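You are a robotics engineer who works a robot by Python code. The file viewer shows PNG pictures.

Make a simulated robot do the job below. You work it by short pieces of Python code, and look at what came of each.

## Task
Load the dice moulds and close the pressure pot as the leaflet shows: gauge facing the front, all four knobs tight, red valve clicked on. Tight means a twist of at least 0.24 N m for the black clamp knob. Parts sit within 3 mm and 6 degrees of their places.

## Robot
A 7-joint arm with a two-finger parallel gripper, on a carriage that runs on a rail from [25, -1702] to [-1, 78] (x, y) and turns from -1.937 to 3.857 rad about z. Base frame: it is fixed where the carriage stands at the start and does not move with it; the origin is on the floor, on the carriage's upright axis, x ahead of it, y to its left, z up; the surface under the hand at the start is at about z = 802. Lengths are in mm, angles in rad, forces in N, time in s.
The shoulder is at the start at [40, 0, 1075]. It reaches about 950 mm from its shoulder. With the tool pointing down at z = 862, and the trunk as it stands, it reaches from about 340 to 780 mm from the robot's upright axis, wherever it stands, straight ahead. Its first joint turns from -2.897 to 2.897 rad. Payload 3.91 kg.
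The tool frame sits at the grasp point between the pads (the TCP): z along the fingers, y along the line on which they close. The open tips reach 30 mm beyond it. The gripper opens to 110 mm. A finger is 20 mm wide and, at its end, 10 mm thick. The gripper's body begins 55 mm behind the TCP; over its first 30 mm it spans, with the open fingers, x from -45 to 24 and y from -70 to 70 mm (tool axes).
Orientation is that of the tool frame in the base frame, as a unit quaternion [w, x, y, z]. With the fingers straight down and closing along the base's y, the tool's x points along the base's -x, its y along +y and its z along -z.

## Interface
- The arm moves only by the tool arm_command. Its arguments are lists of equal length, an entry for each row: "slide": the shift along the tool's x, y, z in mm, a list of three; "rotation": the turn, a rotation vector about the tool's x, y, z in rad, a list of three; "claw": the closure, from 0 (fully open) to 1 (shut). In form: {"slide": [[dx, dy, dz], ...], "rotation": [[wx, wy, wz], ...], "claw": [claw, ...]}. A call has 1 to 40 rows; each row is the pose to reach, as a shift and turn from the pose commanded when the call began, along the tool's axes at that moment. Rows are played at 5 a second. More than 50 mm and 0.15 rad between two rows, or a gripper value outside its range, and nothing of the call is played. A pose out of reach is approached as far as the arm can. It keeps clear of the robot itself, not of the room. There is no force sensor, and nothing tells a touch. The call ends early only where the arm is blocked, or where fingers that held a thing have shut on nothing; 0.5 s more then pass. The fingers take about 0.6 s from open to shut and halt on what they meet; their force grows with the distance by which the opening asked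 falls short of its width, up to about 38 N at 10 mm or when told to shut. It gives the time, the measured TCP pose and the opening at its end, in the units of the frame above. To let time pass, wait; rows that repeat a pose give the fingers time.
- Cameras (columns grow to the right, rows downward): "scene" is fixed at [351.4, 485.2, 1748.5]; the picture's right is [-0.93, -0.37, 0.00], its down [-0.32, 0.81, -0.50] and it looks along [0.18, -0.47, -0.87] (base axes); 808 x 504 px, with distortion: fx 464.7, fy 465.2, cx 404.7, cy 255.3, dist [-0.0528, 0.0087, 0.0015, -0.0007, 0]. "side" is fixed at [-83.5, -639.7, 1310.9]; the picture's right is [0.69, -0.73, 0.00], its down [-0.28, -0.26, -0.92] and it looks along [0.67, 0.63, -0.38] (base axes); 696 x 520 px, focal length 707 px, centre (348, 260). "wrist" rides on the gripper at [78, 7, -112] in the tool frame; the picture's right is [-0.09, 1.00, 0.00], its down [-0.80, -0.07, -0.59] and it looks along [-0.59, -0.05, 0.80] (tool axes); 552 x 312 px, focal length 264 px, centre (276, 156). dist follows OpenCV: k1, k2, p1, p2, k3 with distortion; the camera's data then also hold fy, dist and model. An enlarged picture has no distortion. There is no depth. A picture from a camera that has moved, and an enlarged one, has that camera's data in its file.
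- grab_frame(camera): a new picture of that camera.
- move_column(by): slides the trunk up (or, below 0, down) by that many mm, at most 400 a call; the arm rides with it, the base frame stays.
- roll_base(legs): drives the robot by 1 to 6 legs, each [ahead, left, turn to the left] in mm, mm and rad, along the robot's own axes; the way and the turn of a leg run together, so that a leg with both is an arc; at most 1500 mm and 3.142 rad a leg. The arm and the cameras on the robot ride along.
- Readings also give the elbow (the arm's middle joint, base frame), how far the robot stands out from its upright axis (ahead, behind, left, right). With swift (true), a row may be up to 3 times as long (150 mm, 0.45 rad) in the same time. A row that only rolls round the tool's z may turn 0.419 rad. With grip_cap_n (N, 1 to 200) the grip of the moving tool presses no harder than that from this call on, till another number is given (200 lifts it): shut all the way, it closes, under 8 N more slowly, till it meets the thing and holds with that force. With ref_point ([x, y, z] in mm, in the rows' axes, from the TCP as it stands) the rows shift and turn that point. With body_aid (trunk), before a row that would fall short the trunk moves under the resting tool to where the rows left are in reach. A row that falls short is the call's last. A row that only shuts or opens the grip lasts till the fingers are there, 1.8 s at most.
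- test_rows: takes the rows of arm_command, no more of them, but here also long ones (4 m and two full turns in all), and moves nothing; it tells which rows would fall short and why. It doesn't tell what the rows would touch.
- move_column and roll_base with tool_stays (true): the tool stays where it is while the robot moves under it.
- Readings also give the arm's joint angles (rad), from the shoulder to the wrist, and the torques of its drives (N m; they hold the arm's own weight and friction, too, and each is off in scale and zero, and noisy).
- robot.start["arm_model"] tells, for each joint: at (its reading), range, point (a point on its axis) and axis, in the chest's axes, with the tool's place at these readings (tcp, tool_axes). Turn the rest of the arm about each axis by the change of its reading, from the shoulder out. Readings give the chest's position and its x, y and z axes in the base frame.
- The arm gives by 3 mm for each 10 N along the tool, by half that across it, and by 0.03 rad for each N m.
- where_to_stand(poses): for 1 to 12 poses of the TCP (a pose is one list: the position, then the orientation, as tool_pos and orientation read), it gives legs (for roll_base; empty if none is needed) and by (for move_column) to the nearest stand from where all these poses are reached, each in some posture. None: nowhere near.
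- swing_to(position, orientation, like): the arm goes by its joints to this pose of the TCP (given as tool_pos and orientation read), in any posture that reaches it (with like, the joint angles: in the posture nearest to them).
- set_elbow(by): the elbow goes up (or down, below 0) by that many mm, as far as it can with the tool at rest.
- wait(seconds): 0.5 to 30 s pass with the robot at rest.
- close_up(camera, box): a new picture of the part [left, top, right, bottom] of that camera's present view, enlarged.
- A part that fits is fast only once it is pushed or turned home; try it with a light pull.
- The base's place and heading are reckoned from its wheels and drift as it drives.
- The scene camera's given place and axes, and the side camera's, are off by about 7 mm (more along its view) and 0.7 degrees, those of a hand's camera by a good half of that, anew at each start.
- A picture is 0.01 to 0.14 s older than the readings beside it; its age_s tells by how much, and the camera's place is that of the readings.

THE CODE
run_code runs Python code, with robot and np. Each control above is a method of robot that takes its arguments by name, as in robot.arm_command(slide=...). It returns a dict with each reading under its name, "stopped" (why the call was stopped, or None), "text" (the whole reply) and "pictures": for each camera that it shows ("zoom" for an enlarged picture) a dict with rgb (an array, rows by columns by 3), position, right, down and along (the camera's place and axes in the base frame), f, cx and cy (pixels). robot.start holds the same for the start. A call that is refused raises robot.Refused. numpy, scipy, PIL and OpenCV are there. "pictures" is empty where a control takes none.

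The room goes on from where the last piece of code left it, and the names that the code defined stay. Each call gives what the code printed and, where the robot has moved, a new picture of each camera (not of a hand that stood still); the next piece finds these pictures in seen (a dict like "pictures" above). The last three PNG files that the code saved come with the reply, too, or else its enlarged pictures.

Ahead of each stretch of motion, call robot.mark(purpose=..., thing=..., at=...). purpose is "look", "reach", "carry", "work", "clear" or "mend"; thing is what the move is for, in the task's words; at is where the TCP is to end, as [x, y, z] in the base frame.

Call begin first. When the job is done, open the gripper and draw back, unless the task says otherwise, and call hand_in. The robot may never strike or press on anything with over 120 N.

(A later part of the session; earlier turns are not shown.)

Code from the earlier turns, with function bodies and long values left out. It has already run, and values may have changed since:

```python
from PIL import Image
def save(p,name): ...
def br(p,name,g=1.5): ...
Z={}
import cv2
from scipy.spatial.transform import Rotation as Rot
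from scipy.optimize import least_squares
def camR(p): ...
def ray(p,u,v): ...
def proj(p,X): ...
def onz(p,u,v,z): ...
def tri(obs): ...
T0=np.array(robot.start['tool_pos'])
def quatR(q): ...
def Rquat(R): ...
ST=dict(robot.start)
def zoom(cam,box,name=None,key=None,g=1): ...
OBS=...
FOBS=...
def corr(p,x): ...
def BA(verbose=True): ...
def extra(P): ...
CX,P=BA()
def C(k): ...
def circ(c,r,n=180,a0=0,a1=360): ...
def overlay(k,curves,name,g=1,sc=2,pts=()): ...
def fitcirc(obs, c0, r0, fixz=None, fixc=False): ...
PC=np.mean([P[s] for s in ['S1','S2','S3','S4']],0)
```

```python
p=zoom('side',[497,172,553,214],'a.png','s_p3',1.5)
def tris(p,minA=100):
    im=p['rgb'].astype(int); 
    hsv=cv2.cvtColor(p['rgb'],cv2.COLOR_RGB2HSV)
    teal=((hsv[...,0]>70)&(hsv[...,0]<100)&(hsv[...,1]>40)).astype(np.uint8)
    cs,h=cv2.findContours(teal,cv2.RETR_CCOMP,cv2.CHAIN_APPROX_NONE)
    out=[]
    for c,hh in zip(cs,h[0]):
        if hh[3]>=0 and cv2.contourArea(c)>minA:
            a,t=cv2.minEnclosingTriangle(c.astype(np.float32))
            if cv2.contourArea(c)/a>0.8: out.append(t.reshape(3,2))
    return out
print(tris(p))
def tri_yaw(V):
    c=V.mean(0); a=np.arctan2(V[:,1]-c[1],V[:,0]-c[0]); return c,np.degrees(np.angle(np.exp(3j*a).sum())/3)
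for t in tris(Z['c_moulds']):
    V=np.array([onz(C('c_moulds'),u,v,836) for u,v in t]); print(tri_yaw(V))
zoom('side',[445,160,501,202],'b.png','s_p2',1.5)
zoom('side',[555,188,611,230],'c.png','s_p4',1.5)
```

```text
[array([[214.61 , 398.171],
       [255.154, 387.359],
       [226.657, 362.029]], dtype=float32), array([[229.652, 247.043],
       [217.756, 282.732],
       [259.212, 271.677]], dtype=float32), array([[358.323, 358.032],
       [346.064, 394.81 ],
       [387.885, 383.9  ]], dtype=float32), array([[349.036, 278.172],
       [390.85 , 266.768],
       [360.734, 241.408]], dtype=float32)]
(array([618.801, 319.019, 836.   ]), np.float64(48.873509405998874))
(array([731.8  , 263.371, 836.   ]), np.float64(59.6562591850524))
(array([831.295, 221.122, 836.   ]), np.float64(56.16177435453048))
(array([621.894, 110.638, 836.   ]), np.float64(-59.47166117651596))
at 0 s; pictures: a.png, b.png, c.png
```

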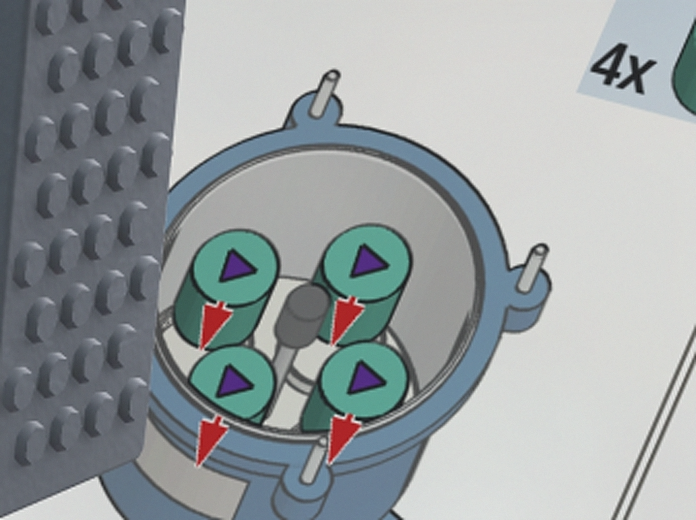

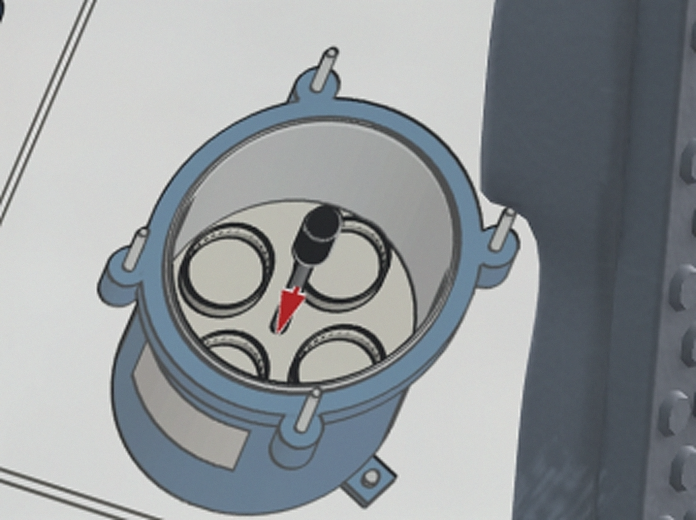

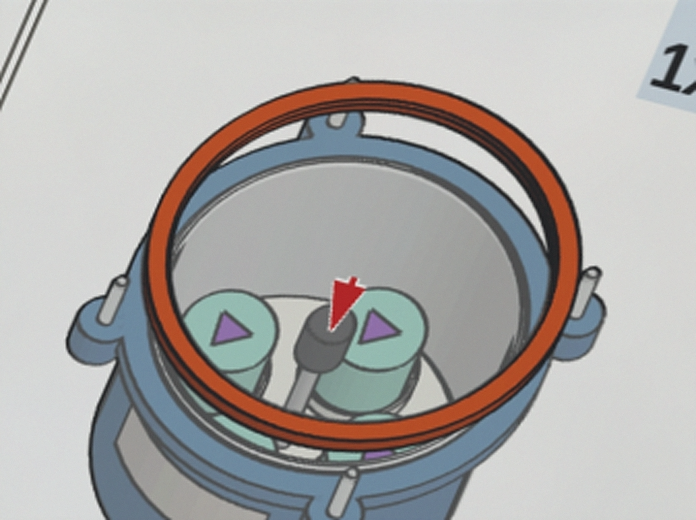

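```python
Z['s_leaf']=zoom('side',[350,100,660,390]); Z['c_leaf']=zoom('scene',[200,40,400,280])
def T2(*o): return tri([(C(k),u,v) for k,u,v in o])
print('leaf TL',T2(('s_leaf',196,32),('c_leaf',213,287)))
print('leaf TR',T2(('s_leaf',604,120),('c_leaf',477,19)))
print('leaf BR',T2(('s_leaf',443,501),('c_leaf',601,238)))
print('leaf BL',onz(C('c_leaf'),406,494,800))
print('stem bottom',T2(('s_lid',203,377),('c_lid',542,356)))
print('handle foot -y',T2(('s_lid',434,380),('c_lid',490,252),('w0_lid',180,103)))
print('handle foot +y',T2(('s_lid',262,241),('w0_lid',358,125)))
print('table edge', onz(C('c_lid'),712,157,800), onz(C('c_tray'),630,505,800))
def box(T,R,x,y,z,n=25):
    out=[]
    for a in x:
        for b in y: out.append(np.c_[np.full(n,a),np.full(n,b),np.linspace(*z,n)])
    for a in x:
        for c in z: out.append(np.c_[np.full(n,a),np.linspace(*y,n),np.full(n,c)])
    for b in y:
        for c in z: out.append(np.c_[np.linspace(*x,n),np.full(n,b),np.full(n,c)])
    return T+np.vstack(out)@R.T
R0=quatR(ST['orientation'])
overlay('s_hand',[box(T0,R0,(-19,19),(-58,58),(-55,-73)),box(T0,R0,(-45,24),(-55,55),(-73,-103)),box(T0,R0,(77,79),(6,8),(-111,-113)),box(T0,R0,(-10,10),(-55,-65),(30,0))],'a.png',2)
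LC=(P['L2']+P['L4'])/2; print(LC, np.linalg.norm(P['L2']-P['L4'])/2, np.degrees(np.arctan2(*(P['L1']-P['L4'])[1::-1])))
a=np.radians(-11.5); ex=np.array([np.cos(a),np.sin(a),0]); ey=np.array([-np.sin(a),np.cos(a),0])
t=np.linspace(0,2*np.pi,90)
def gcirc(d,zc,r): return np.r_[LC[:2],zc]+ex*d+np.outer(np.cos(t),ey)*r+np.outer(np.sin(t),[0,0,1])*r
G=[gcirc(-74,868,25),gcirc(-54,868,25)]
overlay('s_lid',G,'b.png',1.8); overlay('c_lid',G,'c.png')
```

```text
leaf TL (array([ 893.1,  113.1, 1065. ]), [0.6, 0.6])
leaf TR (array([ 838.2, -304.6, 1066.6]), [0.5, 0.5])
leaf BR (array([ 689.7, -287.9,  803.8]), [0.4, 0.4])
leaf BL [746.005 130.799 800.   ]
stem bottom (array([ 378.7, -222.8,  803.2]), [0.3, 0.3])
handle foot -y (array([ 435.1, -287.5,  806. ]), [1.0, 1.1, 1.7])
handle foot +y (array([ 458.6, -182.6,  803. ]), [0.6, 0.6])
table edge [ 317.468 -430.776  800.   ] [303.304 317.413 800.   ]
[ 446.818 -235.331  805.17 ] 115.23647262685557 -11.486446240916612
at 0 s; pictures: a.png, b.png, c.png
```

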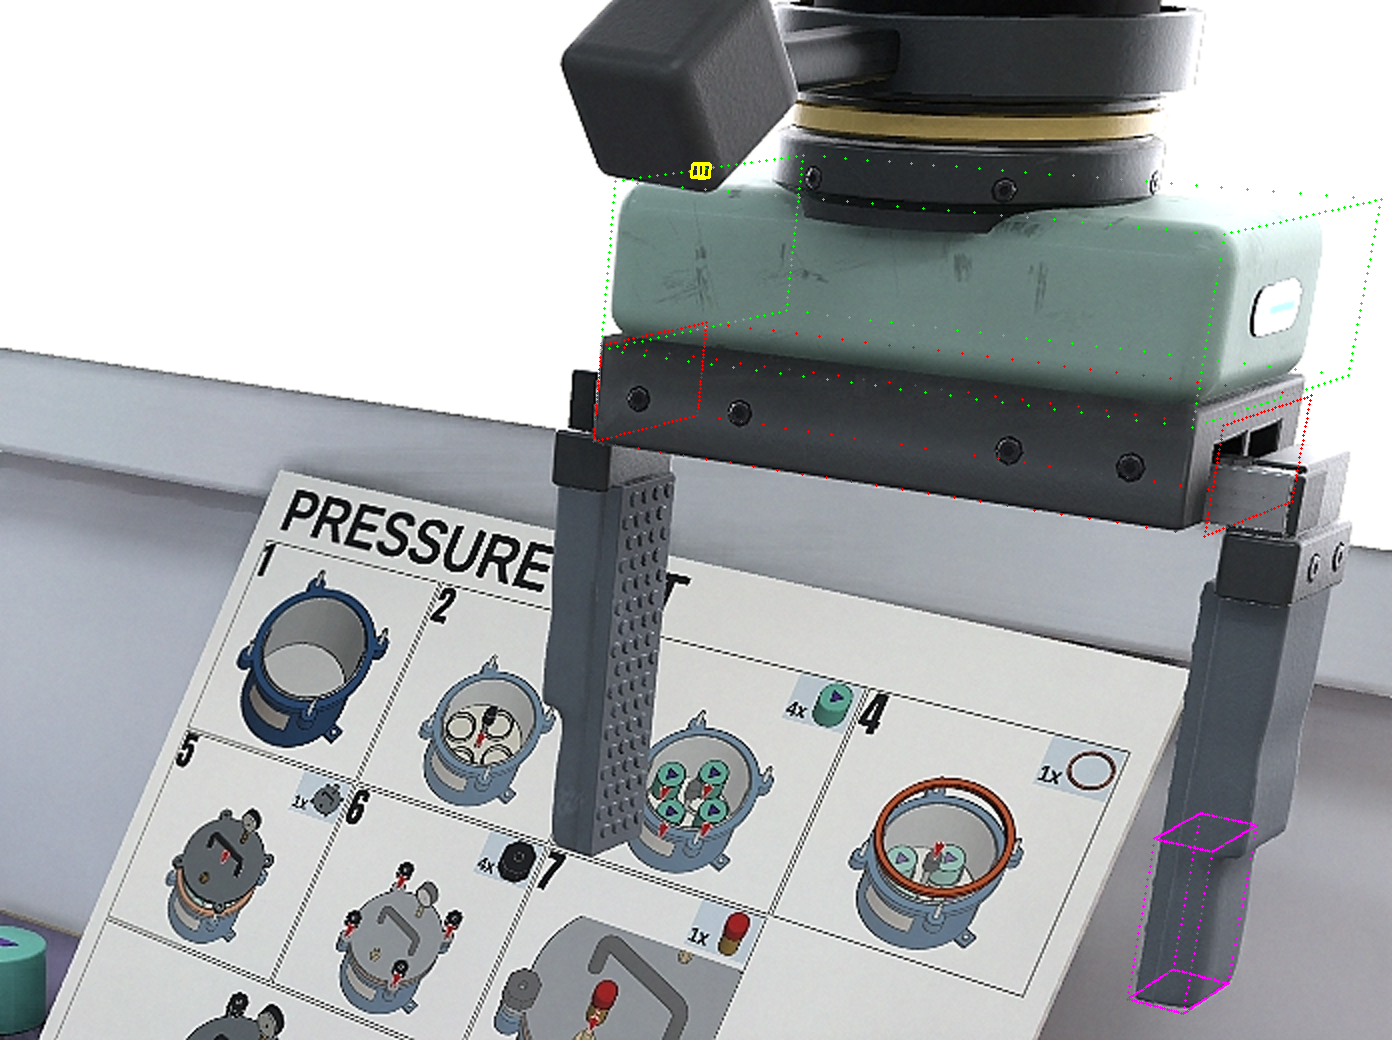

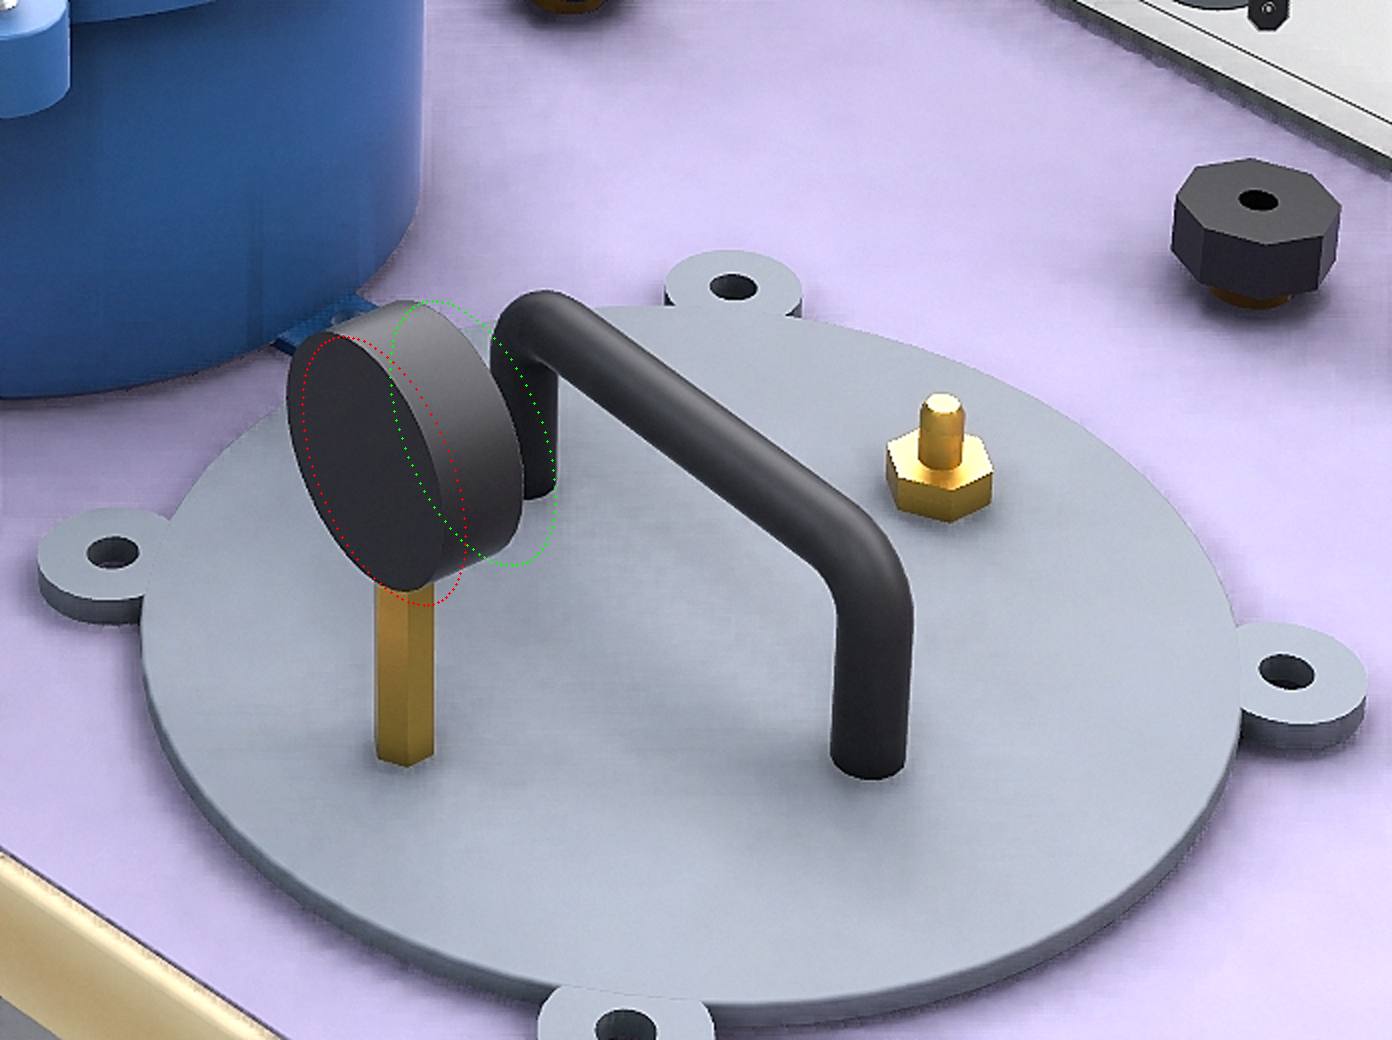

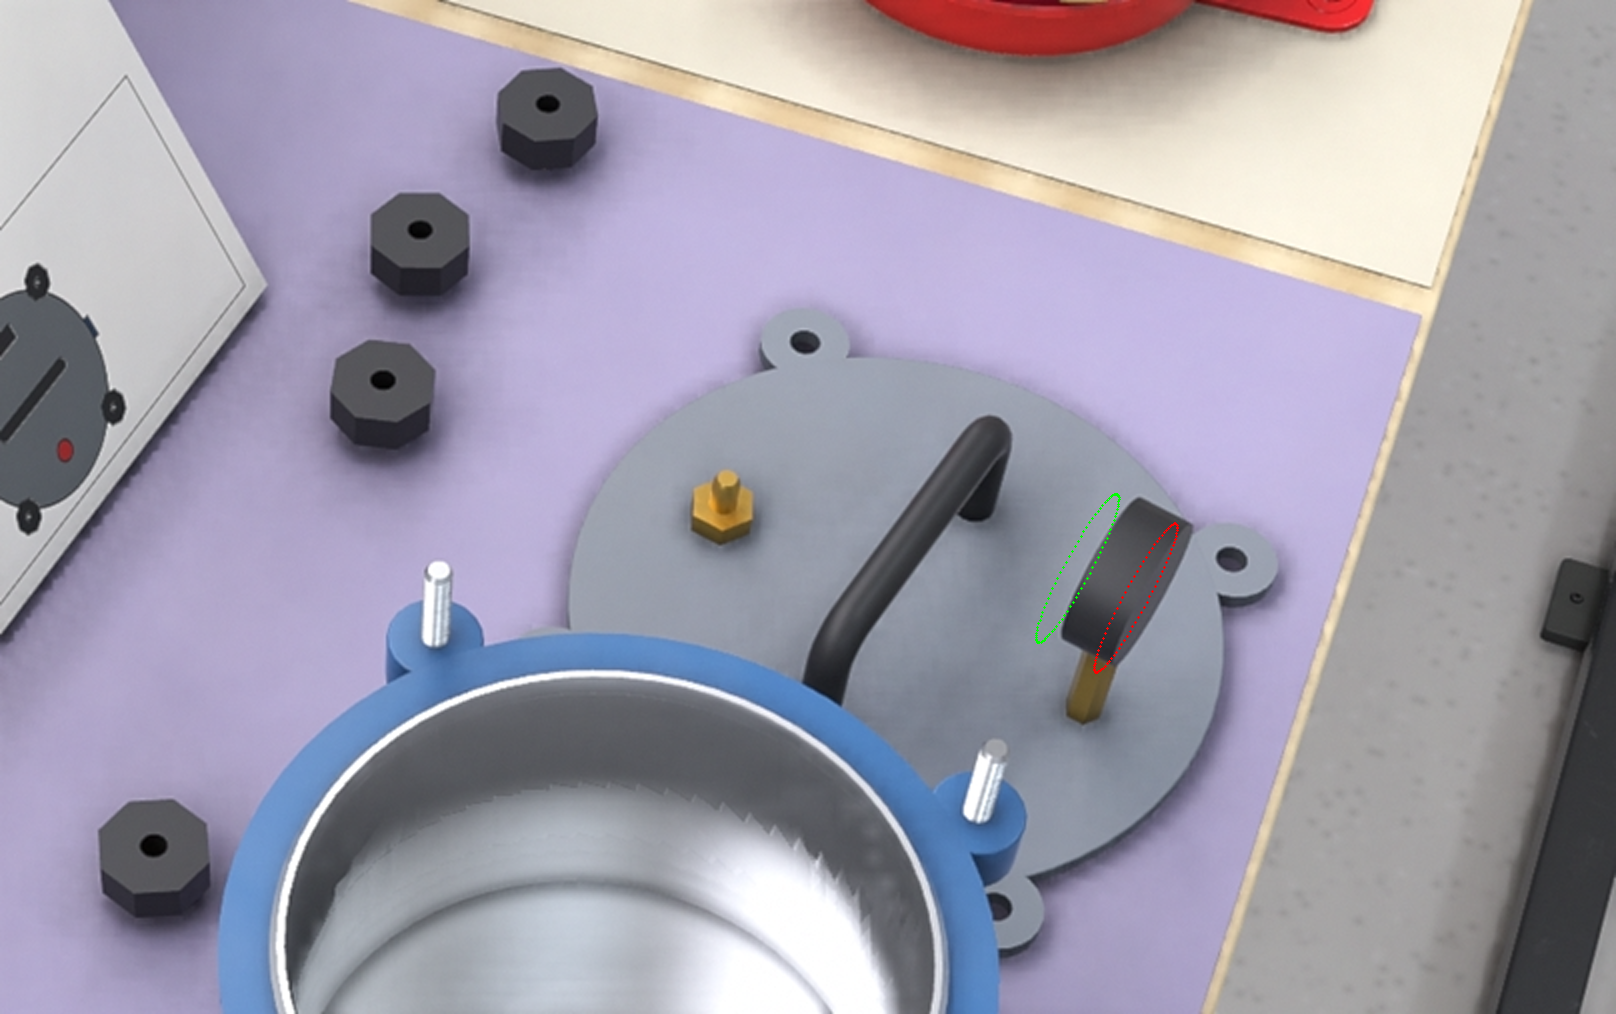

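```python
RD=np.array([[-1,0,0],[0,1,0],[0,0,-1.]])
def RT(yaw,tilt=0):
    # yaw about base z (deg); tilt: fingers point outward (away from the camera side)
    return Rot.from_euler('z',yaw,degrees=True).as_matrix()@Rot.from_euler('y',-tilt,degrees=True).as_matrix()@RD
AM=robot.start['arm_model']
def FK(q):
    R=np.eye(3);t=np.zeros(3)
    for a,p,q0,qi in zip(AM['axis'],AM['point'],AM['at'],q):
        a=np.array(a);a=a/np.linalg.norm(a);p=np.array(p);Ri=Rot.from_rotvec(a*(qi-q0)).as_matrix()
        t=t+R@(p-Ri@p);R=R@Ri
    return t+R@np.array(AM['tcp']),R@np.array(AM['tool_axes']).T
def claw(g): return float(np.clip(1-g/110,0,1))
CMD={'T':np.array(ST['tool_pos'],float),'R':RD.copy(),'g':110.}
def W(T,R=None,g=None,v=220,r=40): return dict(T=np.array(T,float),R=R,g=g,v=v,r=r)
def plan(wps,acc=450,wmax=0.70):
    pts=[dict(T=CMD['T'],R=CMD['R'],g=CMD['g'],v=0,r=0)]
    for w in wps:
        w=dict(w)
        if w['R'] is None: w['R']=pts[-1]['R']
        if w['g'] is None: w['g']=pts[-1]['g']
        pts.append(w)
    def lerp(a,b,s):
        return dict(T=a['T']+(b['T']-a['T'])*s,R=a['R']@Rot.from_rotvec(Rot.from_matrix(a['R'].T@b['R']).as_rotvec()*s).as_matrix(),g=a['g']+(b['g']-a['g'])*s)
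    def ang(a,b): return Rot.from_matrix(a['R'].T@b['R']).magnitude()
    def L(a,b): return max(np.linalg.norm(a['T']-b['T']),ang(a,b)*200,1e-3)
    n=len(pts); Ls=[L(pts[i],pts[i+1]) for i in range(n-1)]
    rr=[0]+[min(pts[i]['r'],Ls[i-1]*(0.5 if i>1 else 0.95),Ls[i]*(0.5 if i<n-2 else 0.95)) for i in range(1,n-1)]+[0]
    S=[pts[0]];V=[pts[1]['v']]
    for i in range(n-1):
        s0=rr[i]/Ls[i]; s1=1-rr[i+1]/Ls[i]
        if s1-s0>1e-6:
            for s in np.linspace(s0,s1,40)[1:]: S.append(lerp(pts[i],pts[i+1],s));V.append(pts[i+1]['v'])
        if i<n-2 and rr[i+1]>0:
            a=lerp(pts[i],pts[i+1],s1); c=lerp(pts[i+1],pts[i+2],rr[i+1]/Ls[i+1]); b=pts[i+1]
            for s in np.linspace(0,1,25)[1:]:
                S.append(lerp(lerp(a,b,s),lerp(b,c,s),s));V.append(min(pts[i+1]['v']*(1-s)+pts[i+2]['v']*s,np.sqrt(acc*rr[i+1])*1.2))
    dl=np.array([np.linalg.norm(S[i+1]['T']-S[i]['T']) for i in range(len(S)-1)]); da=np.array([ang(S[i],S[i+1]) for i in range(len(S)-1)])
    ds=np.maximum(np.maximum(dl,da*200),1e-6)
    vm=ds/np.maximum(np.maximum(dl/np.array(V[1:]),da/wmax),1e-9); v=np.r_[0,np.minimum(vm[:-1],vm[1:]),0]
    for i in range(len(ds)): v[i+1]=min(v[i+1],np.sqrt(v[i]**2+2*acc*ds[i]))
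    for i in range(len(ds)-1,-1,-1): v[i]=min(v[i],np.sqrt(v[i+1]**2+2*acc*ds[i]))
    t=np.r_[0,np.cumsum(2*ds/(v[:-1]+v[1:]))]; N=max(1,int(np.ceil(t[-1]/0.2)))
    rows=[]
    for tk in np.linspace(0,t[-1],N+1)[1:]:
        i=min(np.searchsorted(t,tk)-1,len(ds)-1); rows.append(lerp(S[i],S[i+1],min(1,(tk-t[i])/(t[i+1]-t[i]))))
    return rows
def torows(rows):
    return dict(slide=[[float(a) for a in CMD['R'].T@(r['T']-CMD['T'])] for r in rows],rotation=[[float(a) for a in r.get('rv',Rot.from_matrix(CMD['R'].T@r['R']).as_rotvec())] for r in rows],claw=[claw(r['g']) for r in rows])
LOG=[]
def upd(r,quiet=False):
    global ST
    ST=r; LOG.append((dict(CMD),{k:v for k,v in r.items() if k!='pictures'}))
    Rm=quatR(r['orientation'])
    if not quiet or r['stopped']: print('t',r['time'],'stop',r['stopped'],'T',r['tool_pos'],'err',(np.array(r['tool_pos'])-CMD['T']).round(1),'rot',Rot.from_matrix(Rm@CMD['R'].T).as_rotvec().round(3),'gap',r['finger_gap'],'\n   q',r['joint angles'],'tau',r['joint torques'])
def play(rows,quiet=False,**kw):
    while rows:
        part,rows=rows[:40],rows[40:]
        r=robot.arm_command(**torows(part),**kw)
        CMD.update(T=part[-1]['T'].copy(),R=part[-1]['R'].copy(),g=part[-1]['g']); upd(r,quiet)
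        if r['stopped']: print(r['text']); raise RuntimeError('stopped')
    return r
def go(*wps,acc=450,quiet=False,**kw): return play(plan(wps,acc),quiet,**kw)
def grip(g,quiet=False,**kw): return play([dict(T=CMD['T'],R=CMD['R'],g=g)],quiet,**kw)
def test(*wps):
    rows=[dict(T=w['T'],R=w['R'] if w['R'] is not None else CMD['R'],g=110) for w in wps]
    print(robot.test_rows(**torows(rows))['text'])
def tcp(tip,R): return np.array(tip,float)-R[:,2]*30
for tl in (16,18,20,22):
    R=RT(5,tl); print(tl,end=' '); test(W([500,100,1000],RT(0)),W(tcp([831,221,825],R),R))
for yaw in (0,90,-90):
    R=RT(yaw); test(W([500,100,1000],RT(0)),W(tcp([732,263,825],R),R))
test(W([500,100,1000],RT(0)),W(tcp([367,73,822],RD),RD))
```

```text
16 would fall short: row 2 (row 2: the arm is stretched; short by 16.0 mm and 0.017 rad; no clear posture reaches the last pose from here; it does with the tool turned by [0.384, -0.332, 0.105] rad about the base axes; with body_aid the robot looks for a place from which the rows are in reach)
18 would fall short: row 2 (row 2: the arm is stretched; short by 6.0 mm and 0.0 rad; no clear posture reaches the last pose from here; it does with the tool turned by [0.384, -0.332, 0.122] rad about the base axes; with body_aid the robot looks for a place from which the rows are in reach)
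20 every row is in reach
22 every row is in reach
every row is in reach
every row is in reach
every row is in reach
every row is in reach
at 0 s; pictures: scene, wrist, side
```

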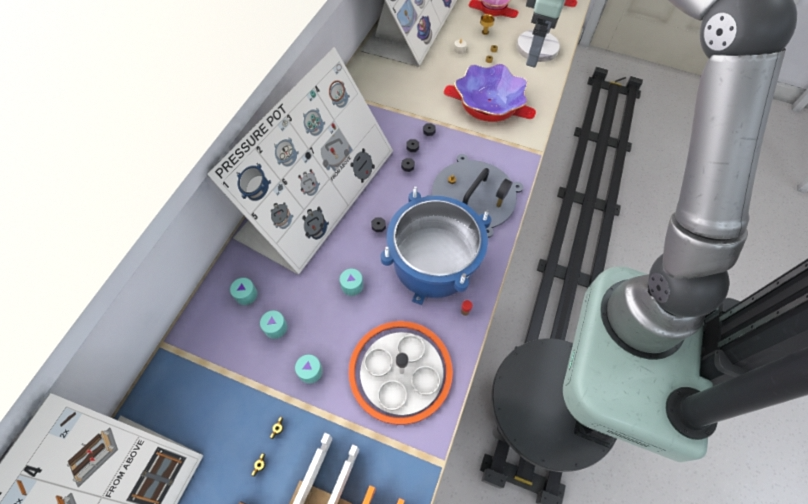

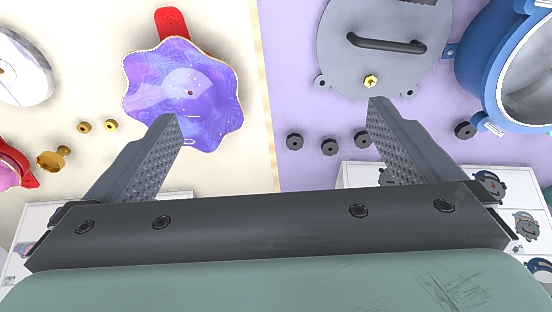

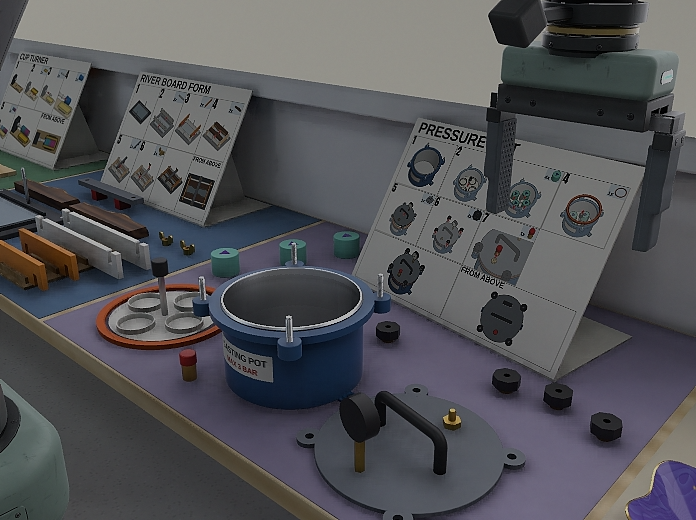

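```python
robot.mark(purpose='reach',thing='tray for the dice moulds',at=[445,249.5,905])
r=go(W([428,-17,1075],RD,g=80))
print(r['text'])
p=r['pictures']; print(p.keys())
```

```text
t 2.8 stop None T [426.4, -18.3, 1073.8] err [-1.6 -1.3 -1.2] rot [-0.004  0.002 -0.004] gap 81.0 
   q [0.447, 0.089, 0.424, 2.087, -0.047, 0.977, 0.005] tau [-0.43, -10.47, 0.58, -8.26, 0.04, -0.03, -0.12]
time: 2.8
tool_pos: [426.4, -18.3, 1073.8]
orientation: [-0.001, 0.002, 1.0, -0.002]
finger_gap: 81.0
joint angles: [0.447, 0.089, 0.424, 2.087, -0.047, 0.977, 0.005]
joint torques: [-0.43, -10.47, 0.58, -8.26, 0.04, -0.03, -0.12]
elbow: [105.9, -14.5, 1449.2]
joints allow a turn about the tool's z of: [2.967, -2.967]
trunk travel left (down, up): [-520.0, 70.0]
robot x, y, heading: [-0.9, -2.5, -0.0]
stands out: [472.0, 209.0, 290.0, 1913.0]
chest position: [-0.3, -0.4, 1075.8]
chest axes: [[1.0, 0.0, 0.0], [0.0, 1.0, -0.0001], [0.0, 0.0001, 1.0]]
dict_keys([])
at 3 s; pictures: scene, wrist, side
```

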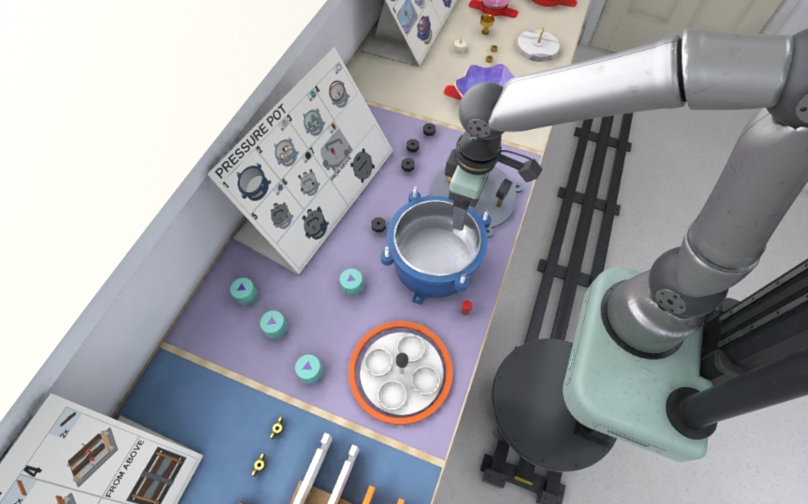

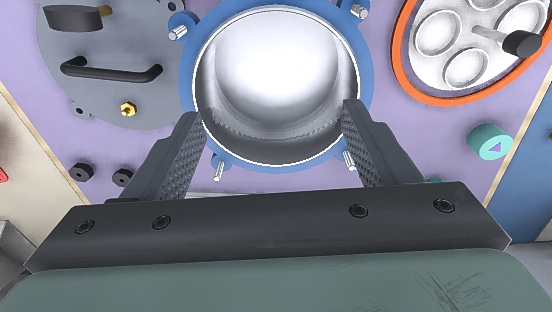

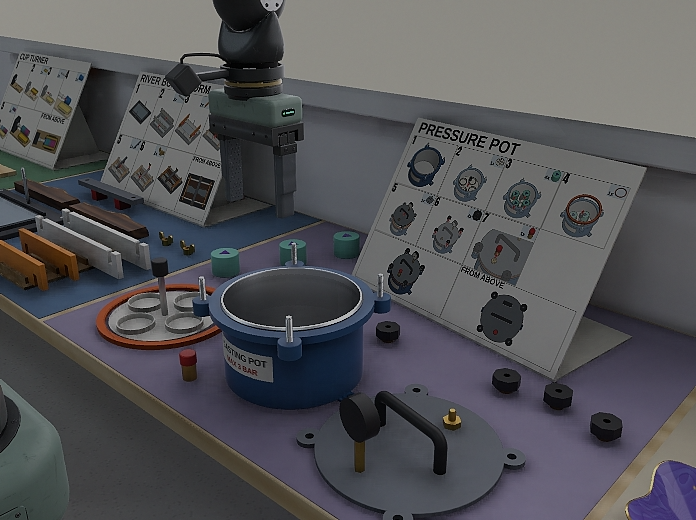

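```python
SZ={'wrist':(552,312),'side':(696,520),'scene':(808,504)}
def full(cam):
    r=robot.grab_frame(camera=cam); p=r['pictures'][cam]; p['cam']=cam; p['T']=np.array(ST['tool_pos'],float); p['Rt']=quatR(ST['orientation']); p['gap']=ST['finger_gap']; return p
def zat(cam,X,mag=6,key=None,name=None,g=1,pf=None):
    pf=pf or full(cam); q=corr(pf,CX); u,v=proj(q,X)
    if 'dist' in pf:
        x,y=(u-q['cx'])/q['f'],(v-q['cy'])/q['f']; r2=x*x+y*y; k=1+pf['dist'][0]*r2+pf['dist'][1]*r2*r2; u,v=q['cx']+q['f']*x*k,q['cy']+q['f']*y*k
    w,h=SZ[cam]; bw,bh=round(w/mag),round(h/mag)
    l=int(np.clip(round(u-bw/2),0,w-bw)); t=int(np.clip(round(v-bh/2),0,h-bh))
    return zoom(cam,[l,t,l+bw,t+bh],name,key,g)
def fcorner(sx,sy): return np.array(ST['tool_pos'])+quatR(ST['orientation'])@np.array([sx*(10+CX[18]),sy*(ST['finger_gap']/2+0.7+CX[19]),30+CX[20]])
TILES={}
def montage(tag,items,name='a.png',half=40,sc=4,cols=4):
    tiles=[];pf={};TILES[tag]=[]
    for cam,n in items:
        if cam not in pf: pf[cam]=full(cam)
        X=fcorner(*n) if isinstance(n,tuple) else P[n]
        k=f'{tag}_{cam}_{n}'; p=zat(cam,X,6,k,pf=pf[cam]); u,v=proj(C(k),X)
        u0,v0=int(round(u))-half,int(round(v))-half
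        M=np.array([[sc,0,-u0*sc+(sc-1)/2],[0,sc,-v0*sc+(sc-1)/2]],float)
        im=cv2.warpAffine(np.clip(p['rgb']*(1.6 if cam=='side' else 1.0),0,255).astype(np.uint8),M,(2*half*sc,2*half*sc),flags=cv2.INTER_CUBIC)
        cv2.drawMarker(im,(int(round((u-u0)*sc)),int(round((v-v0)*sc))),(255,0,0),cv2.MARKER_CROSS,9,1)
        cv2.putText(im,f'{len(tiles)} {cam} {n}',(4,14),cv2.FONT_HERSHEY_SIMPLEX,0.5,(255,255,0),1); im[0]=0; im[:,0]=0
        i=len(tiles); TILES[tag].append((k,n,u0,v0,sc,(i%cols)*2*half*sc,(i//cols)*2*half*sc)); tiles.append(im)
    while len(tiles)%cols: tiles.append(np.zeros_like(tiles[0]))
    Image.fromarray(np.vstack([np.hstack(tiles[i:i+cols]) for i in range(0,len(tiles),cols)])).save(name)
def pick(tag,i,x,y):
    k,n,u0,v0,sc,ox,oy=TILES[tag][i]; return k,n,u0+(x-ox)/sc,v0+(y-oy)/sc
def addobs(tag,d):
    for i,(x,y) in d.items():
        k,n,u,v=pick(tag,i,x,y)
        if isinstance(n,tuple): FOBS.append((k,n[0],n[1],u,v))
        else: OBS.setdefault(n,[]).append((k,u,v))
P['M4']=np.array([621.9,110.6,836])
montage('p1',[('wrist',n) for n in ['S1','S2','S3','S4','N','L1','L2','K4','TK','M4',(1,1),(1,-1)]]+[('side',(1,1)),('side',(1,-1)),('side',(-1,1)),('scene',(1,1))])
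p=full('wrist'); print(p['Rt'].T@(p['position']-p['T']), p['Rt'].T@camR(p)); print(R0.T@camR(Z['w_f']))
print(FK(ST['joint angles'])[0]+ST['chest position'])
```

```text
[  77.566    9.538 -112.885] [[-0.087 -0.802 -0.591]
 [ 0.996 -0.071 -0.051]
 [-0.001 -0.593  0.805]]
[[-0.088 -0.801 -0.592]
 [ 0.996 -0.07  -0.054]
 [ 0.002 -0.595  0.804]]
[ 426.156  -17.871 1075.151]
at 3 s; pictures: a.png
```

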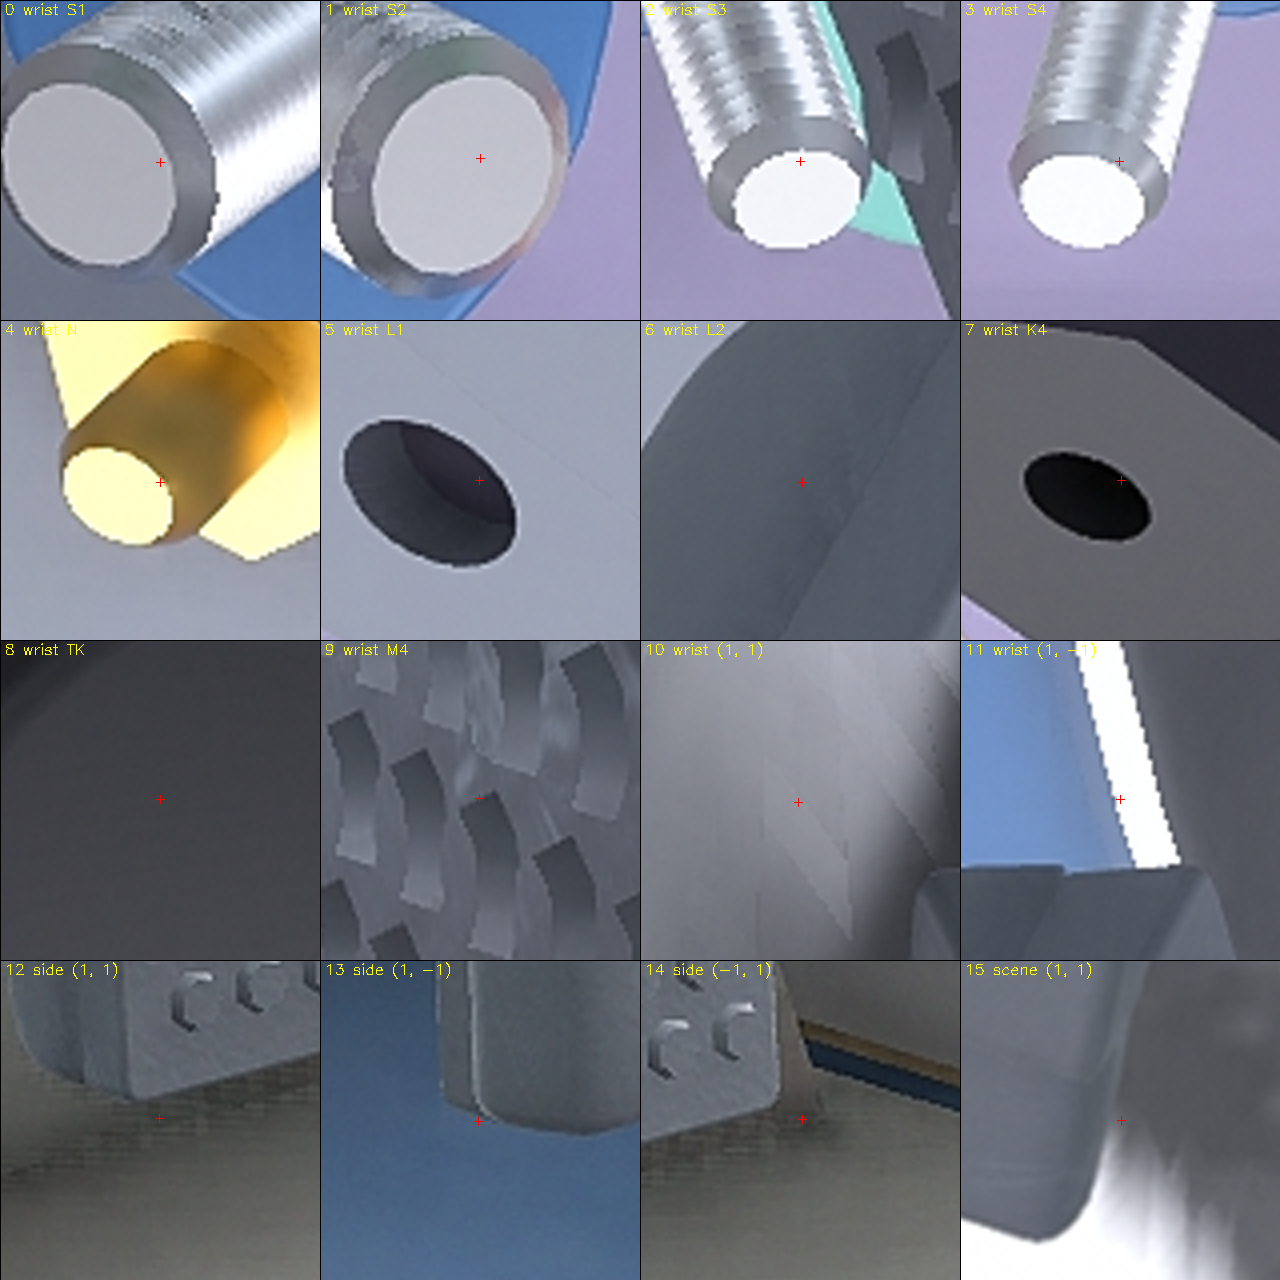

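```python
print(p['position'], p['position']-Z['w_f']['position'], CMD['T']-T0, np.array(ST['tool_pos'])-T0)
print(Rot.from_matrix(camR(p)@camR(Z['w_f']).T).as_rotvec())
a0=FK(robot.start['joint angles']); a1=FK(ST['joint angles']); print(a0[0],a1[0]-a0[0],Rot.from_matrix(a0[1]@RD.T).as_rotvec(),Rot.from_matrix(a1[1]@RD.T).as_rotvec())
r=robot.grab_frame(camera='wrist'); print(r['text'], r.keys()); print(r['pictures']['wrist']['position'], seen['wrist']['position'])
```

```text
[ 349.1   -8.  1186.8] [ 21.1 392.4 -75.3] [ 21.4 390.8 -77.1] [ 19.8 389.5 -78.3]
[-0.003  0.004 -0.003]
[ 406.372 -407.999   76.842] [ 20.084 390.528 -77.491] [ 0.001 -0.     0.   ] [-0.002  0.003 -0.003]
taken dict_keys(['stopped', 'text', 'taken', 'pictures'])
[ 349.1   -8.  1186.8] [ 349.1   -8.  1186.8]
at 3 s; pictures: none, as the robot has not moved
```

```python
MG=np.array([78,7,-112.]); 
RG=Rot.from_matrix([R0.T@camR(Z['w_f']),quatR(ST['orientation']).T@camR(p),a0[1].T@camR(Z['w_f']),a1[1].T@camR(p)]).mean().as_matrix()
POSES=[]
def fuse(st,pw,show=True):
    f,Rf=FK(st['joint angles']); f=f+st['chest position']
    R=Rot.from_matrix([quatR(st['orientation']),camR(pw)@RG.T,Rf]).mean().as_matrix()
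    A=np.array([st['tool_pos'],pw['position']-R@MG,f])
    return A.mean(0),R,A
def newpose():
    if POSES and POSES[-1]['time']==ST['time']: return len(POSES)-1
    pw=robot.grab_frame(camera='wrist')['pictures']['wrist']; T,R,A=fuse(ST,pw)
    POSES.append(dict(time=ST['time'],T=T,R=R,A=A,d=np.zeros(6),cmd=dict(CMD),gap=ST['finger_gap'],q=ST['joint angles'],Rc=camR(pw),Rq=quatR(ST['orientation'])))
    print('pose',len(POSES)-1,T.round(1),'-cmd',(T-CMD['T']).round(1),Rot.from_matrix(R@CMD['R'].T).as_rotvec(),'spread',(A-T).round(1).tolist())
    return len(POSES)-1
T,R,A=fuse(robot.start,Z['w_f']); POSES.append(dict(time=0,T=T,R=R,A=A,d=np.zeros(6),cmd=dict(T=T0,R=RD),gap=110,q=robot.start['joint angles'],Rc=camR(Z['w_f']),Rq=R0))
newpose()
for k,pp in Z.items():
    pp['pose']=1 if k.startswith('p1') else 0
    if 'cam' not in pp: pp['cam']={'s':'side','c':'scene'}[k[0]]
def tpose(i,d=None):
    o=POSES[i]; d=o['d'] if d is None else d
    return o['T']+d[:3],Rot.from_rotvec(d[3:]).as_matrix()@o['R']
def corr(p,x,D=None):
    i={'scene':0,'side':6,'wrist':12}[p['cam']]; q=dict(p)
    if i==12:
        T,Rt=tpose(p['pose'],None if D is None else D[p['pose']]); pos=T+Rt@MG; R=Rt@RG
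    else: pos=np.array(p['position']); R=camR(p)
    q['position']=pos+R@x[i:i+3]
    q['right'],q['down'],q['along']=(R@Rot.from_rotvec(x[i+3:i+6]).as_matrix()).T
    return q
def zoom(cam,box,name=None,key=None,g=1):
    i=newpose(); p=robot.close_up(camera=cam,box=[int(round(b)) for b in box])['pictures']['zoom']; p['cam']=cam; p['pose']=i
    if name: br(p,name,g)
    if key: Z[key]=p
    return p
def full(cam,key=None):
    i=newpose(); p=robot.grab_frame(camera=cam)['pictures'][cam]; p['cam']=cam; p['pose']=i
    if key: Z[key]=p
    return p
def fcorner(sx,sy):
    T,R=tpose(newpose()); return T+R@np.array([sx*(10+CX[18]),sy*(ST['finger_gap']/2+0.7+CX[19]),30+CX[20]])
def BA(verbose=False,show=None):
    global CX
    names=[n for n in OBS if len(OBS[n])>1]
    used=sorted({Z[k]['pose'] for n in names for k,u,v in OBS[n] if Z[k]['cam']=='wrist'}|{Z[f[0]]['pose'] for f in FOBS})
    X0=[tri([(C(k),u,v) for k,u,v in OBS[n]])[0] for n in names]; o=21+6*len(used)
    x0=np.r_[CX,np.ravel([POSES[i]['d'] for i in used]),np.ravel(X0)]
    def res(x,show=False):
        r=[];Cc={}; D=dict(zip(used,x[21:o].reshape(-1,6)))
        def c(k):
            if k not in Cc: Cc[k]=corr(Z[k],x,D)
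            return Cc[k]
        Pp=dict(zip(names,x[o:].reshape(-1,3)))
        for n in names:
            for k,u,v in OBS[n]:
                e=proj(c(k),Pp[n])-[u,v]; s=np.linalg.norm(Pp[n]-c(k)['position'])/Z[k]['f']; sig=np.hypot(0.8*s,0.08)
                r+=list(e*s/sig)
                if show and (verbose or abs(e*s/sig).max()>2): print(n,k,(e*s).round(2))
        for k,sx,sy,u,v in FOBS:
            p=Z[k]; T,R=tpose(p['pose'],D[p['pose']]); X=T+R@np.array([sx*(10+x[18]),sy*(POSES[p['pose']]['gap']/2+0.7+x[19]),30+x[20]])
            e=proj(c(k),X)-[u,v]; s=np.linalg.norm(X-c(k)['position'])/p['f']; r+=list(e*s/0.3)
            if show and (verbose or abs(e*s/0.3).max()>2): print('F',k,(e*s).round(2))
        for i,(a,b) in zip((0,6,12),((5,0.008),(5,0.008),(3,0.005))): r+=list(x[i:i+3]/np.array([a,a,a*1.6]))+list(x[i+3:i+6]/b)
        r+=list(x[18:21]/0.5)
        for i in used: r+=list(D[i][:3]/0.5)+list(D[i][3:]/0.0012)
        return np.array(r+extra(Pp))
    s=least_squares(res,x0,x_scale='jac',max_nfev=8); res(s.x,True)
    sd=np.sqrt(np.diag(np.linalg.inv(s.jac.T@s.jac)))
    print('cost',round(s.cost,1),len(s.fun)-len(x0)); print(s.x[:18].reshape(3,6).round(4)); print(sd[12:18],s.x[18:21])
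    CX=s.x[:21]
    for i,d in zip(used,s.x[21:o].reshape(-1,6)):
        POSES[i]['d']=d; T,R=tpose(i); print('pose',i,d,'true-cmd',(T-POSES[i]['cmd']['T']).round(1))
    for n,X,d in zip(names,s.x[o:].reshape(-1,3),sd[o:].reshape(-1,3)):
        P[n]=X
        if show is None or n in show: print(n,X.round(1),d.round(1))
addobs('p1',{0:(89,174),1:(464,174),2:(798,199),3:(1082,201),4:(117,496),5:(430,493),6:(1087,497),10:(920,872),11:(1205,865),12:(131,1101),13:(443,1103),14:(778,1103)})
BA(True)
```

```text
pose 1 [ 426.4  -17.3 1074.5] -cmd [-1.6 -0.3 -0.5] [-0.003  0.003 -0.003] spread [[-0.0, -1.0, -0.7], [0.3, 1.7, 0.1], [-0.3, -0.6, 0.6]]
S1 s_pot [-0.16 -0.98]
S1 c_pot [ 0.46 -0.7 ]
S1 c_lid [ 0.58 -0.48]
S1 p1_wrist_S1 [0.04 0.01]
S2 s_pot [0.74 0.17]
S2 c_pot [ 0.24 -0.95]
S2 s_tray [ 0.79 -0.27]
S2 p1_wrist_S2 [ 0.24 -0.23]
S3 s_pot [1.28 0.32]
S3 c_pot [-0.58  0.79]
S3 p1_wrist_S3 [ 0.03 -0.27]
S4 s_pot [ 0.56 -0.56]
S4 c_pot [ 1.09 -0.02]
S4 w0_pot [-3.05 -0.85]
S4 p1_wrist_S4 [ 0.37 -0.16]
K1 s_pot [0.06 0.63]
K1 c_pot [-0.9  2. ]
K1 w0_pot [-3.78 -1.24]
K2 s_knobs [ 0.15 -0.34]
K2 c_lid [-0.34  0.48]
K2 w0_knobs [-0.34 -0.89]
K3 s_knobs [ 0.03 -0.33]
K3 c_lid [-0.01 -0.3 ]
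K3 w0_knobs [-0.2  -0.62]
K4 s_knobs [-0.01 -0.34]
K4 c_lid [ 0.98 -1.15]
K4 w0_knobs [ 0.13 -0.16]
L1 s_lid [1.43 2.49]
L1 c_lid [-0.33  0.56]
L1 w0_lid [-1.89  0.3 ]
L1 p1_wrist_L1 [ 1.65 -0.84]
L2 s_lid [-5.13 -1.56]
L2 w0_lid [8.05 3.59]
L2 p1_wrist_L2 [-3.17  1.9 ]
L4 s_lid [-0.05  0.78]
L4 c_lid [-1.84  0.91]
N s_lid [ 0.23 -0.52]
N c_lid [ 0.75 -0.4 ]
N w0_lid [-0.87 -0.13]
N p1_wrist_N [ 0.26 -0.18]
TK s_tray [-0.2   0.07]
TK c_tray [-0.2  -0.22]
V s_pot [ 0.08 -0.03]
V c_pot [0.09 0.1 ]
M1 s_tray [-0.07  0.03]
M1 c_moulds [-0.06 -0.08]
F w_f1 [-0.39  0.41]
F w_f1 [-0.23  0.36]
F w_f2 [ 0.22 -0.  ]
F w_f2 [ 0.09 -0.21]
F s_f1 [-0.1   0.24]
F s_f1 [0.54 0.06]
F s_f2 [-0.34 -0.36]
F p1_wrist_(1, 1) [0.21 0.02]
F p1_wrist_(1, -1) [-0.08  0.31]
F p1_side_(1, 1) [-0.04  0.49]
F p1_side_(1, -1) [-0.42 -0.1 ]
F p1_side_(-1, 1) [-0.16  0.56]
cost 630.7 82
[[ 13.746 -14.854  -0.435  -0.029  -0.015  -0.011]
 [  1.681   8.567   9.941   0.011  -0.001  -0.003]
 [ -0.044  -1.916   5.368  -0.009   0.014   0.007]]
[0.301 0.461 0.614 0.002 0.002 0.001] [-0.454 -0.259 -0.097]
pose 0 [-0.231 -0.171 -0.879  0.001  0.002 -0.001] true-cmd [-0.6 -0.2 -1.4]
pose 1 [ 0.298  0.351  0.897  0.001 -0.002  0.001] true-cmd [-1.3  0.1  0.4]
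S1 [396.  -98.2 942.8] [0.6 0.5 0.7]
S2 [393.3  61.5 943. ] [0.6 0.6 0.8]
S3 [556.   65.1 943.6] [0.8 0.7 0.8]
S4 [557.1 -96.  943.5] [0.7 0.6 0.8]
K1 [632.4 -47.9 822.3] [1.  0.8 1. ]
K2 [ 636.7 -244.8  821.8] [1.  0.7 1. ]
K3 [ 649.5 -310.9  821.7] [1.  0.7 1. ]
K4 [ 629.2 -382.2  821.6] [1.  0.8 1. ]
L1 [ 515.9 -328.5  802.9] [0.9 0.7 1. ]
L2 [ 555.7 -155.1  799.1] [0.9 0.6 1. ]
L4 [ 357.5 -294.8  801.6] [0.8 0.6 1. ]
N [ 515.6 -245.6  828.7] [0.8 0.6 0.9]
TK [446.1 249.  899.2] [0.9 1.1 1. ]
V [369.8  73.5 839.4] [0.8 0.9 1. ]
M1 [620.5 321.1 842.6] [1.3 1.4 1.2]
at 3 s; pictures: none, as the robot has not moved
```

```python
OBS['L2'].pop(); addobs('p1',{7:(1087,497)})
BA(False)
print([np.linalg.norm(P[a]-P[b]).round(2) for a,b in [('S1','S2'),('S2','S3'),('S3','S4'),('S4','S1'),('L1','L2'),('L1','L4')]])
Z['w1_pot']=zoom('wrist',[120,0,440,181],'a.png')
Z['w1_tray']=zoom('wrist',[352,0,552,113],'b.png')
Z['w1_lid']=zoom('wrist',[0,0,240,136],'c.png')
```

```text
cost 17.5 82
[[-2.089 -3.257  7.945 -0.017  0.007 -0.015]
 [-0.223  1.391  7.015  0.     0.001 -0.001]
 [ 2.433  1.04   4.236  0.008  0.     0.001]]
[0.298 0.474 0.611 0.002 0.002 0.001] [-0.425  0.102 -0.054]
pose 0 [ 0.017 -0.072  0.207  0.     0.    -0.   ] true-cmd [-0.4 -0.1 -0.3]
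pose 1 [-0.065  0.09  -0.173 -0.     0.    -0.   ] true-cmd [-1.6 -0.2 -0.7]
S1 [ 392.9 -100.8  941.9] [0.6 0.5 0.7]
S2 [390.7  60.3 941.8] [0.6 0.6 0.8]
S3 [551.8  62.3 942. ] [0.8 0.7 0.8]
S4 [553.8 -98.6 941.9] [0.7 0.5 0.8]
K1 [625.2 -54.2 822.9] [1.  0.8 1. ]
K2 [ 629.1 -250.3  822.8] [1.  0.7 1. ]
K3 [ 641.8 -316.   822.9] [1.  0.7 1. ]
K4 [ 622.  -386.7  822.9] [1.  0.8 1. ]
L1 [ 507.8 -332.1  808.2] [0.9 0.7 1. ]
L2 [ 540.4 -173.4  808.1] [1.  0.8 1. ]
L4 [ 349.6 -300.2  808.1] [0.8 0.7 1. ]
N [ 509.3 -250.   829.8] [0.8 0.6 0.9]
TK [443.4 245.5 897. ] [0.9 1.1 1. ]
V [365.9  69.6 839.2] [0.8 0.8 1. ]
M1 [615.6 314.9 839.4] [1.3 1.3 1.2]
[np.float64(161.03), np.float64(161.02), np.float64(160.94), np.float64(160.87), np.float64(161.94), np.float64(161.44)]
at 3 s; pictures: a.png, b.png, c.png
```

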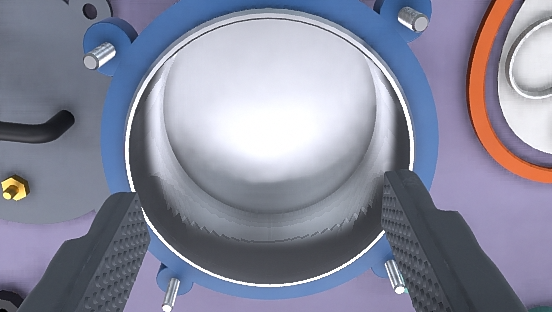

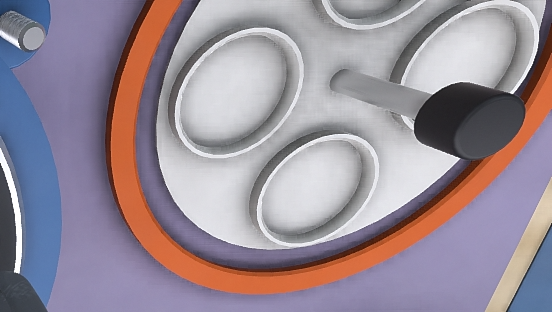

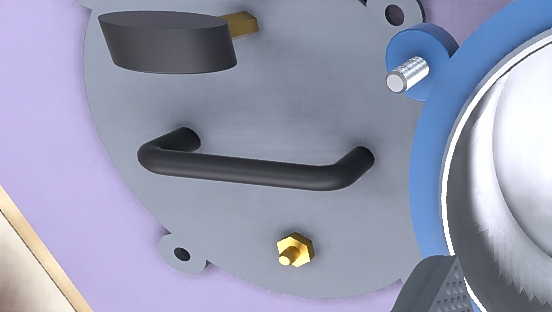

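```python
OBS['L3']=[('s_lid',56,276),('w1_lid',394.5,15)]
OBS['TK'].append(('w1_tray',492.5,127))
BA(False,show=['L3','TK'])
PC=np.mean([P[s] for s in ['S1','S2','S3','S4']],0); print(PC)
print('lip in',fitcirc([('c_pot',[(260,210),(564,215),(410,78),(410,340)]),('s_pot',[(141,198),(538,192),(340,282),(340,112)]),('w1_pot',[(129,155),(410,150),(270,283)])],[*PC[:2],915],83))
print('flange',fitcirc([('c_pot',[(230,210),(594,212),(410,58),(410,368)]),('s_pot',[(99,205),(580,195),(250,304),(430,302)]),('w1_pot',[(101,150),(438,135),(270,299)])],[*PC[:2],915],100))
print('floor',fitcirc([('c_pot',[(400,175),(330,185),(480,199)]),('w1_pot',[(164,110),(377,110),(270,214)])],[*PC[:2],805],88))
print('gask out',fitcirc([('c_tray',[(178,255),(613,255),(395,38),(395,472)]),('s_tray',[(53,340),(280,441),(380,196)]),('w1_tray',[(270,294),(111,120)])],[445,250,808],100))
print('gask in',fitcirc([('c_tray',[(204,255),(587,255),(395,62),(395,445)]),('s_tray',[(87,338),(280,425),(380,209)])],[445,250,808],88))
print('tray',fitcirc([('c_tray',[(227,258),(574,258),(400,85),(400,432)]),('s_tray',[(102,345),(280,423),(380,226)]),('w1_tray',[(155,115),(280,249)])],[445,250,804],80))
overlay('w1_pot',[circ([*PC[:2],z],88) for z in (804,810)]+[circ([*PC[:2],915],88),circ([*PC[:2],912],106)],'a.png')
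zat('side',[PC[0]-60,PC[1]-66,914],6,'s_lip','b.png',1.3)
zat('wrist',[PC[0]-88,PC[1],914],6,'w_lip','c.png',1)
```

```text
cost 17.7 85
[[-2.156 -3.152  8.116 -0.017  0.007 -0.015]
 [-0.089  1.406  7.104  0.     0.001 -0.001]
 [ 2.443  1.035  4.28   0.008  0.     0.001]]
[0.296 0.471 0.598 0.002 0.002 0.001] [-0.429  0.091 -0.056]
pose 0 [ 0.013 -0.079  0.206  0.     0.     0.   ] true-cmd [-0.4 -0.1 -0.3]
pose 1 [-0.063  0.096 -0.17  -0.     0.    -0.   ] true-cmd [-1.6 -0.2 -0.7]
TK [443.3 245.5 897.1] [0.9 1.1 0.9]
L3 [ 381.8 -142.   807.2] [0.8 0.6 1. ]
[472.281 -19.218 941.945]
lip in (array([472.12, -19.41, 914.32,  88.01]), 0.38)
flange (array([471.79, -19.68, 911.67, 105.65]), 0.7)
floor (array([471.55, -18.62, 811.97,  86.2 ]), 0.85)
gask out (array([446.6 , 243.68, 809.06, 105.25]), 0.29)
gask in (array([446.29, 244.19, 808.62,  92.58]), 0.17)
tray (array([443.27, 245.29, 805.27,  84.22]), 0.41)
at 3 s; pictures: a.png, b.png, c.png
```

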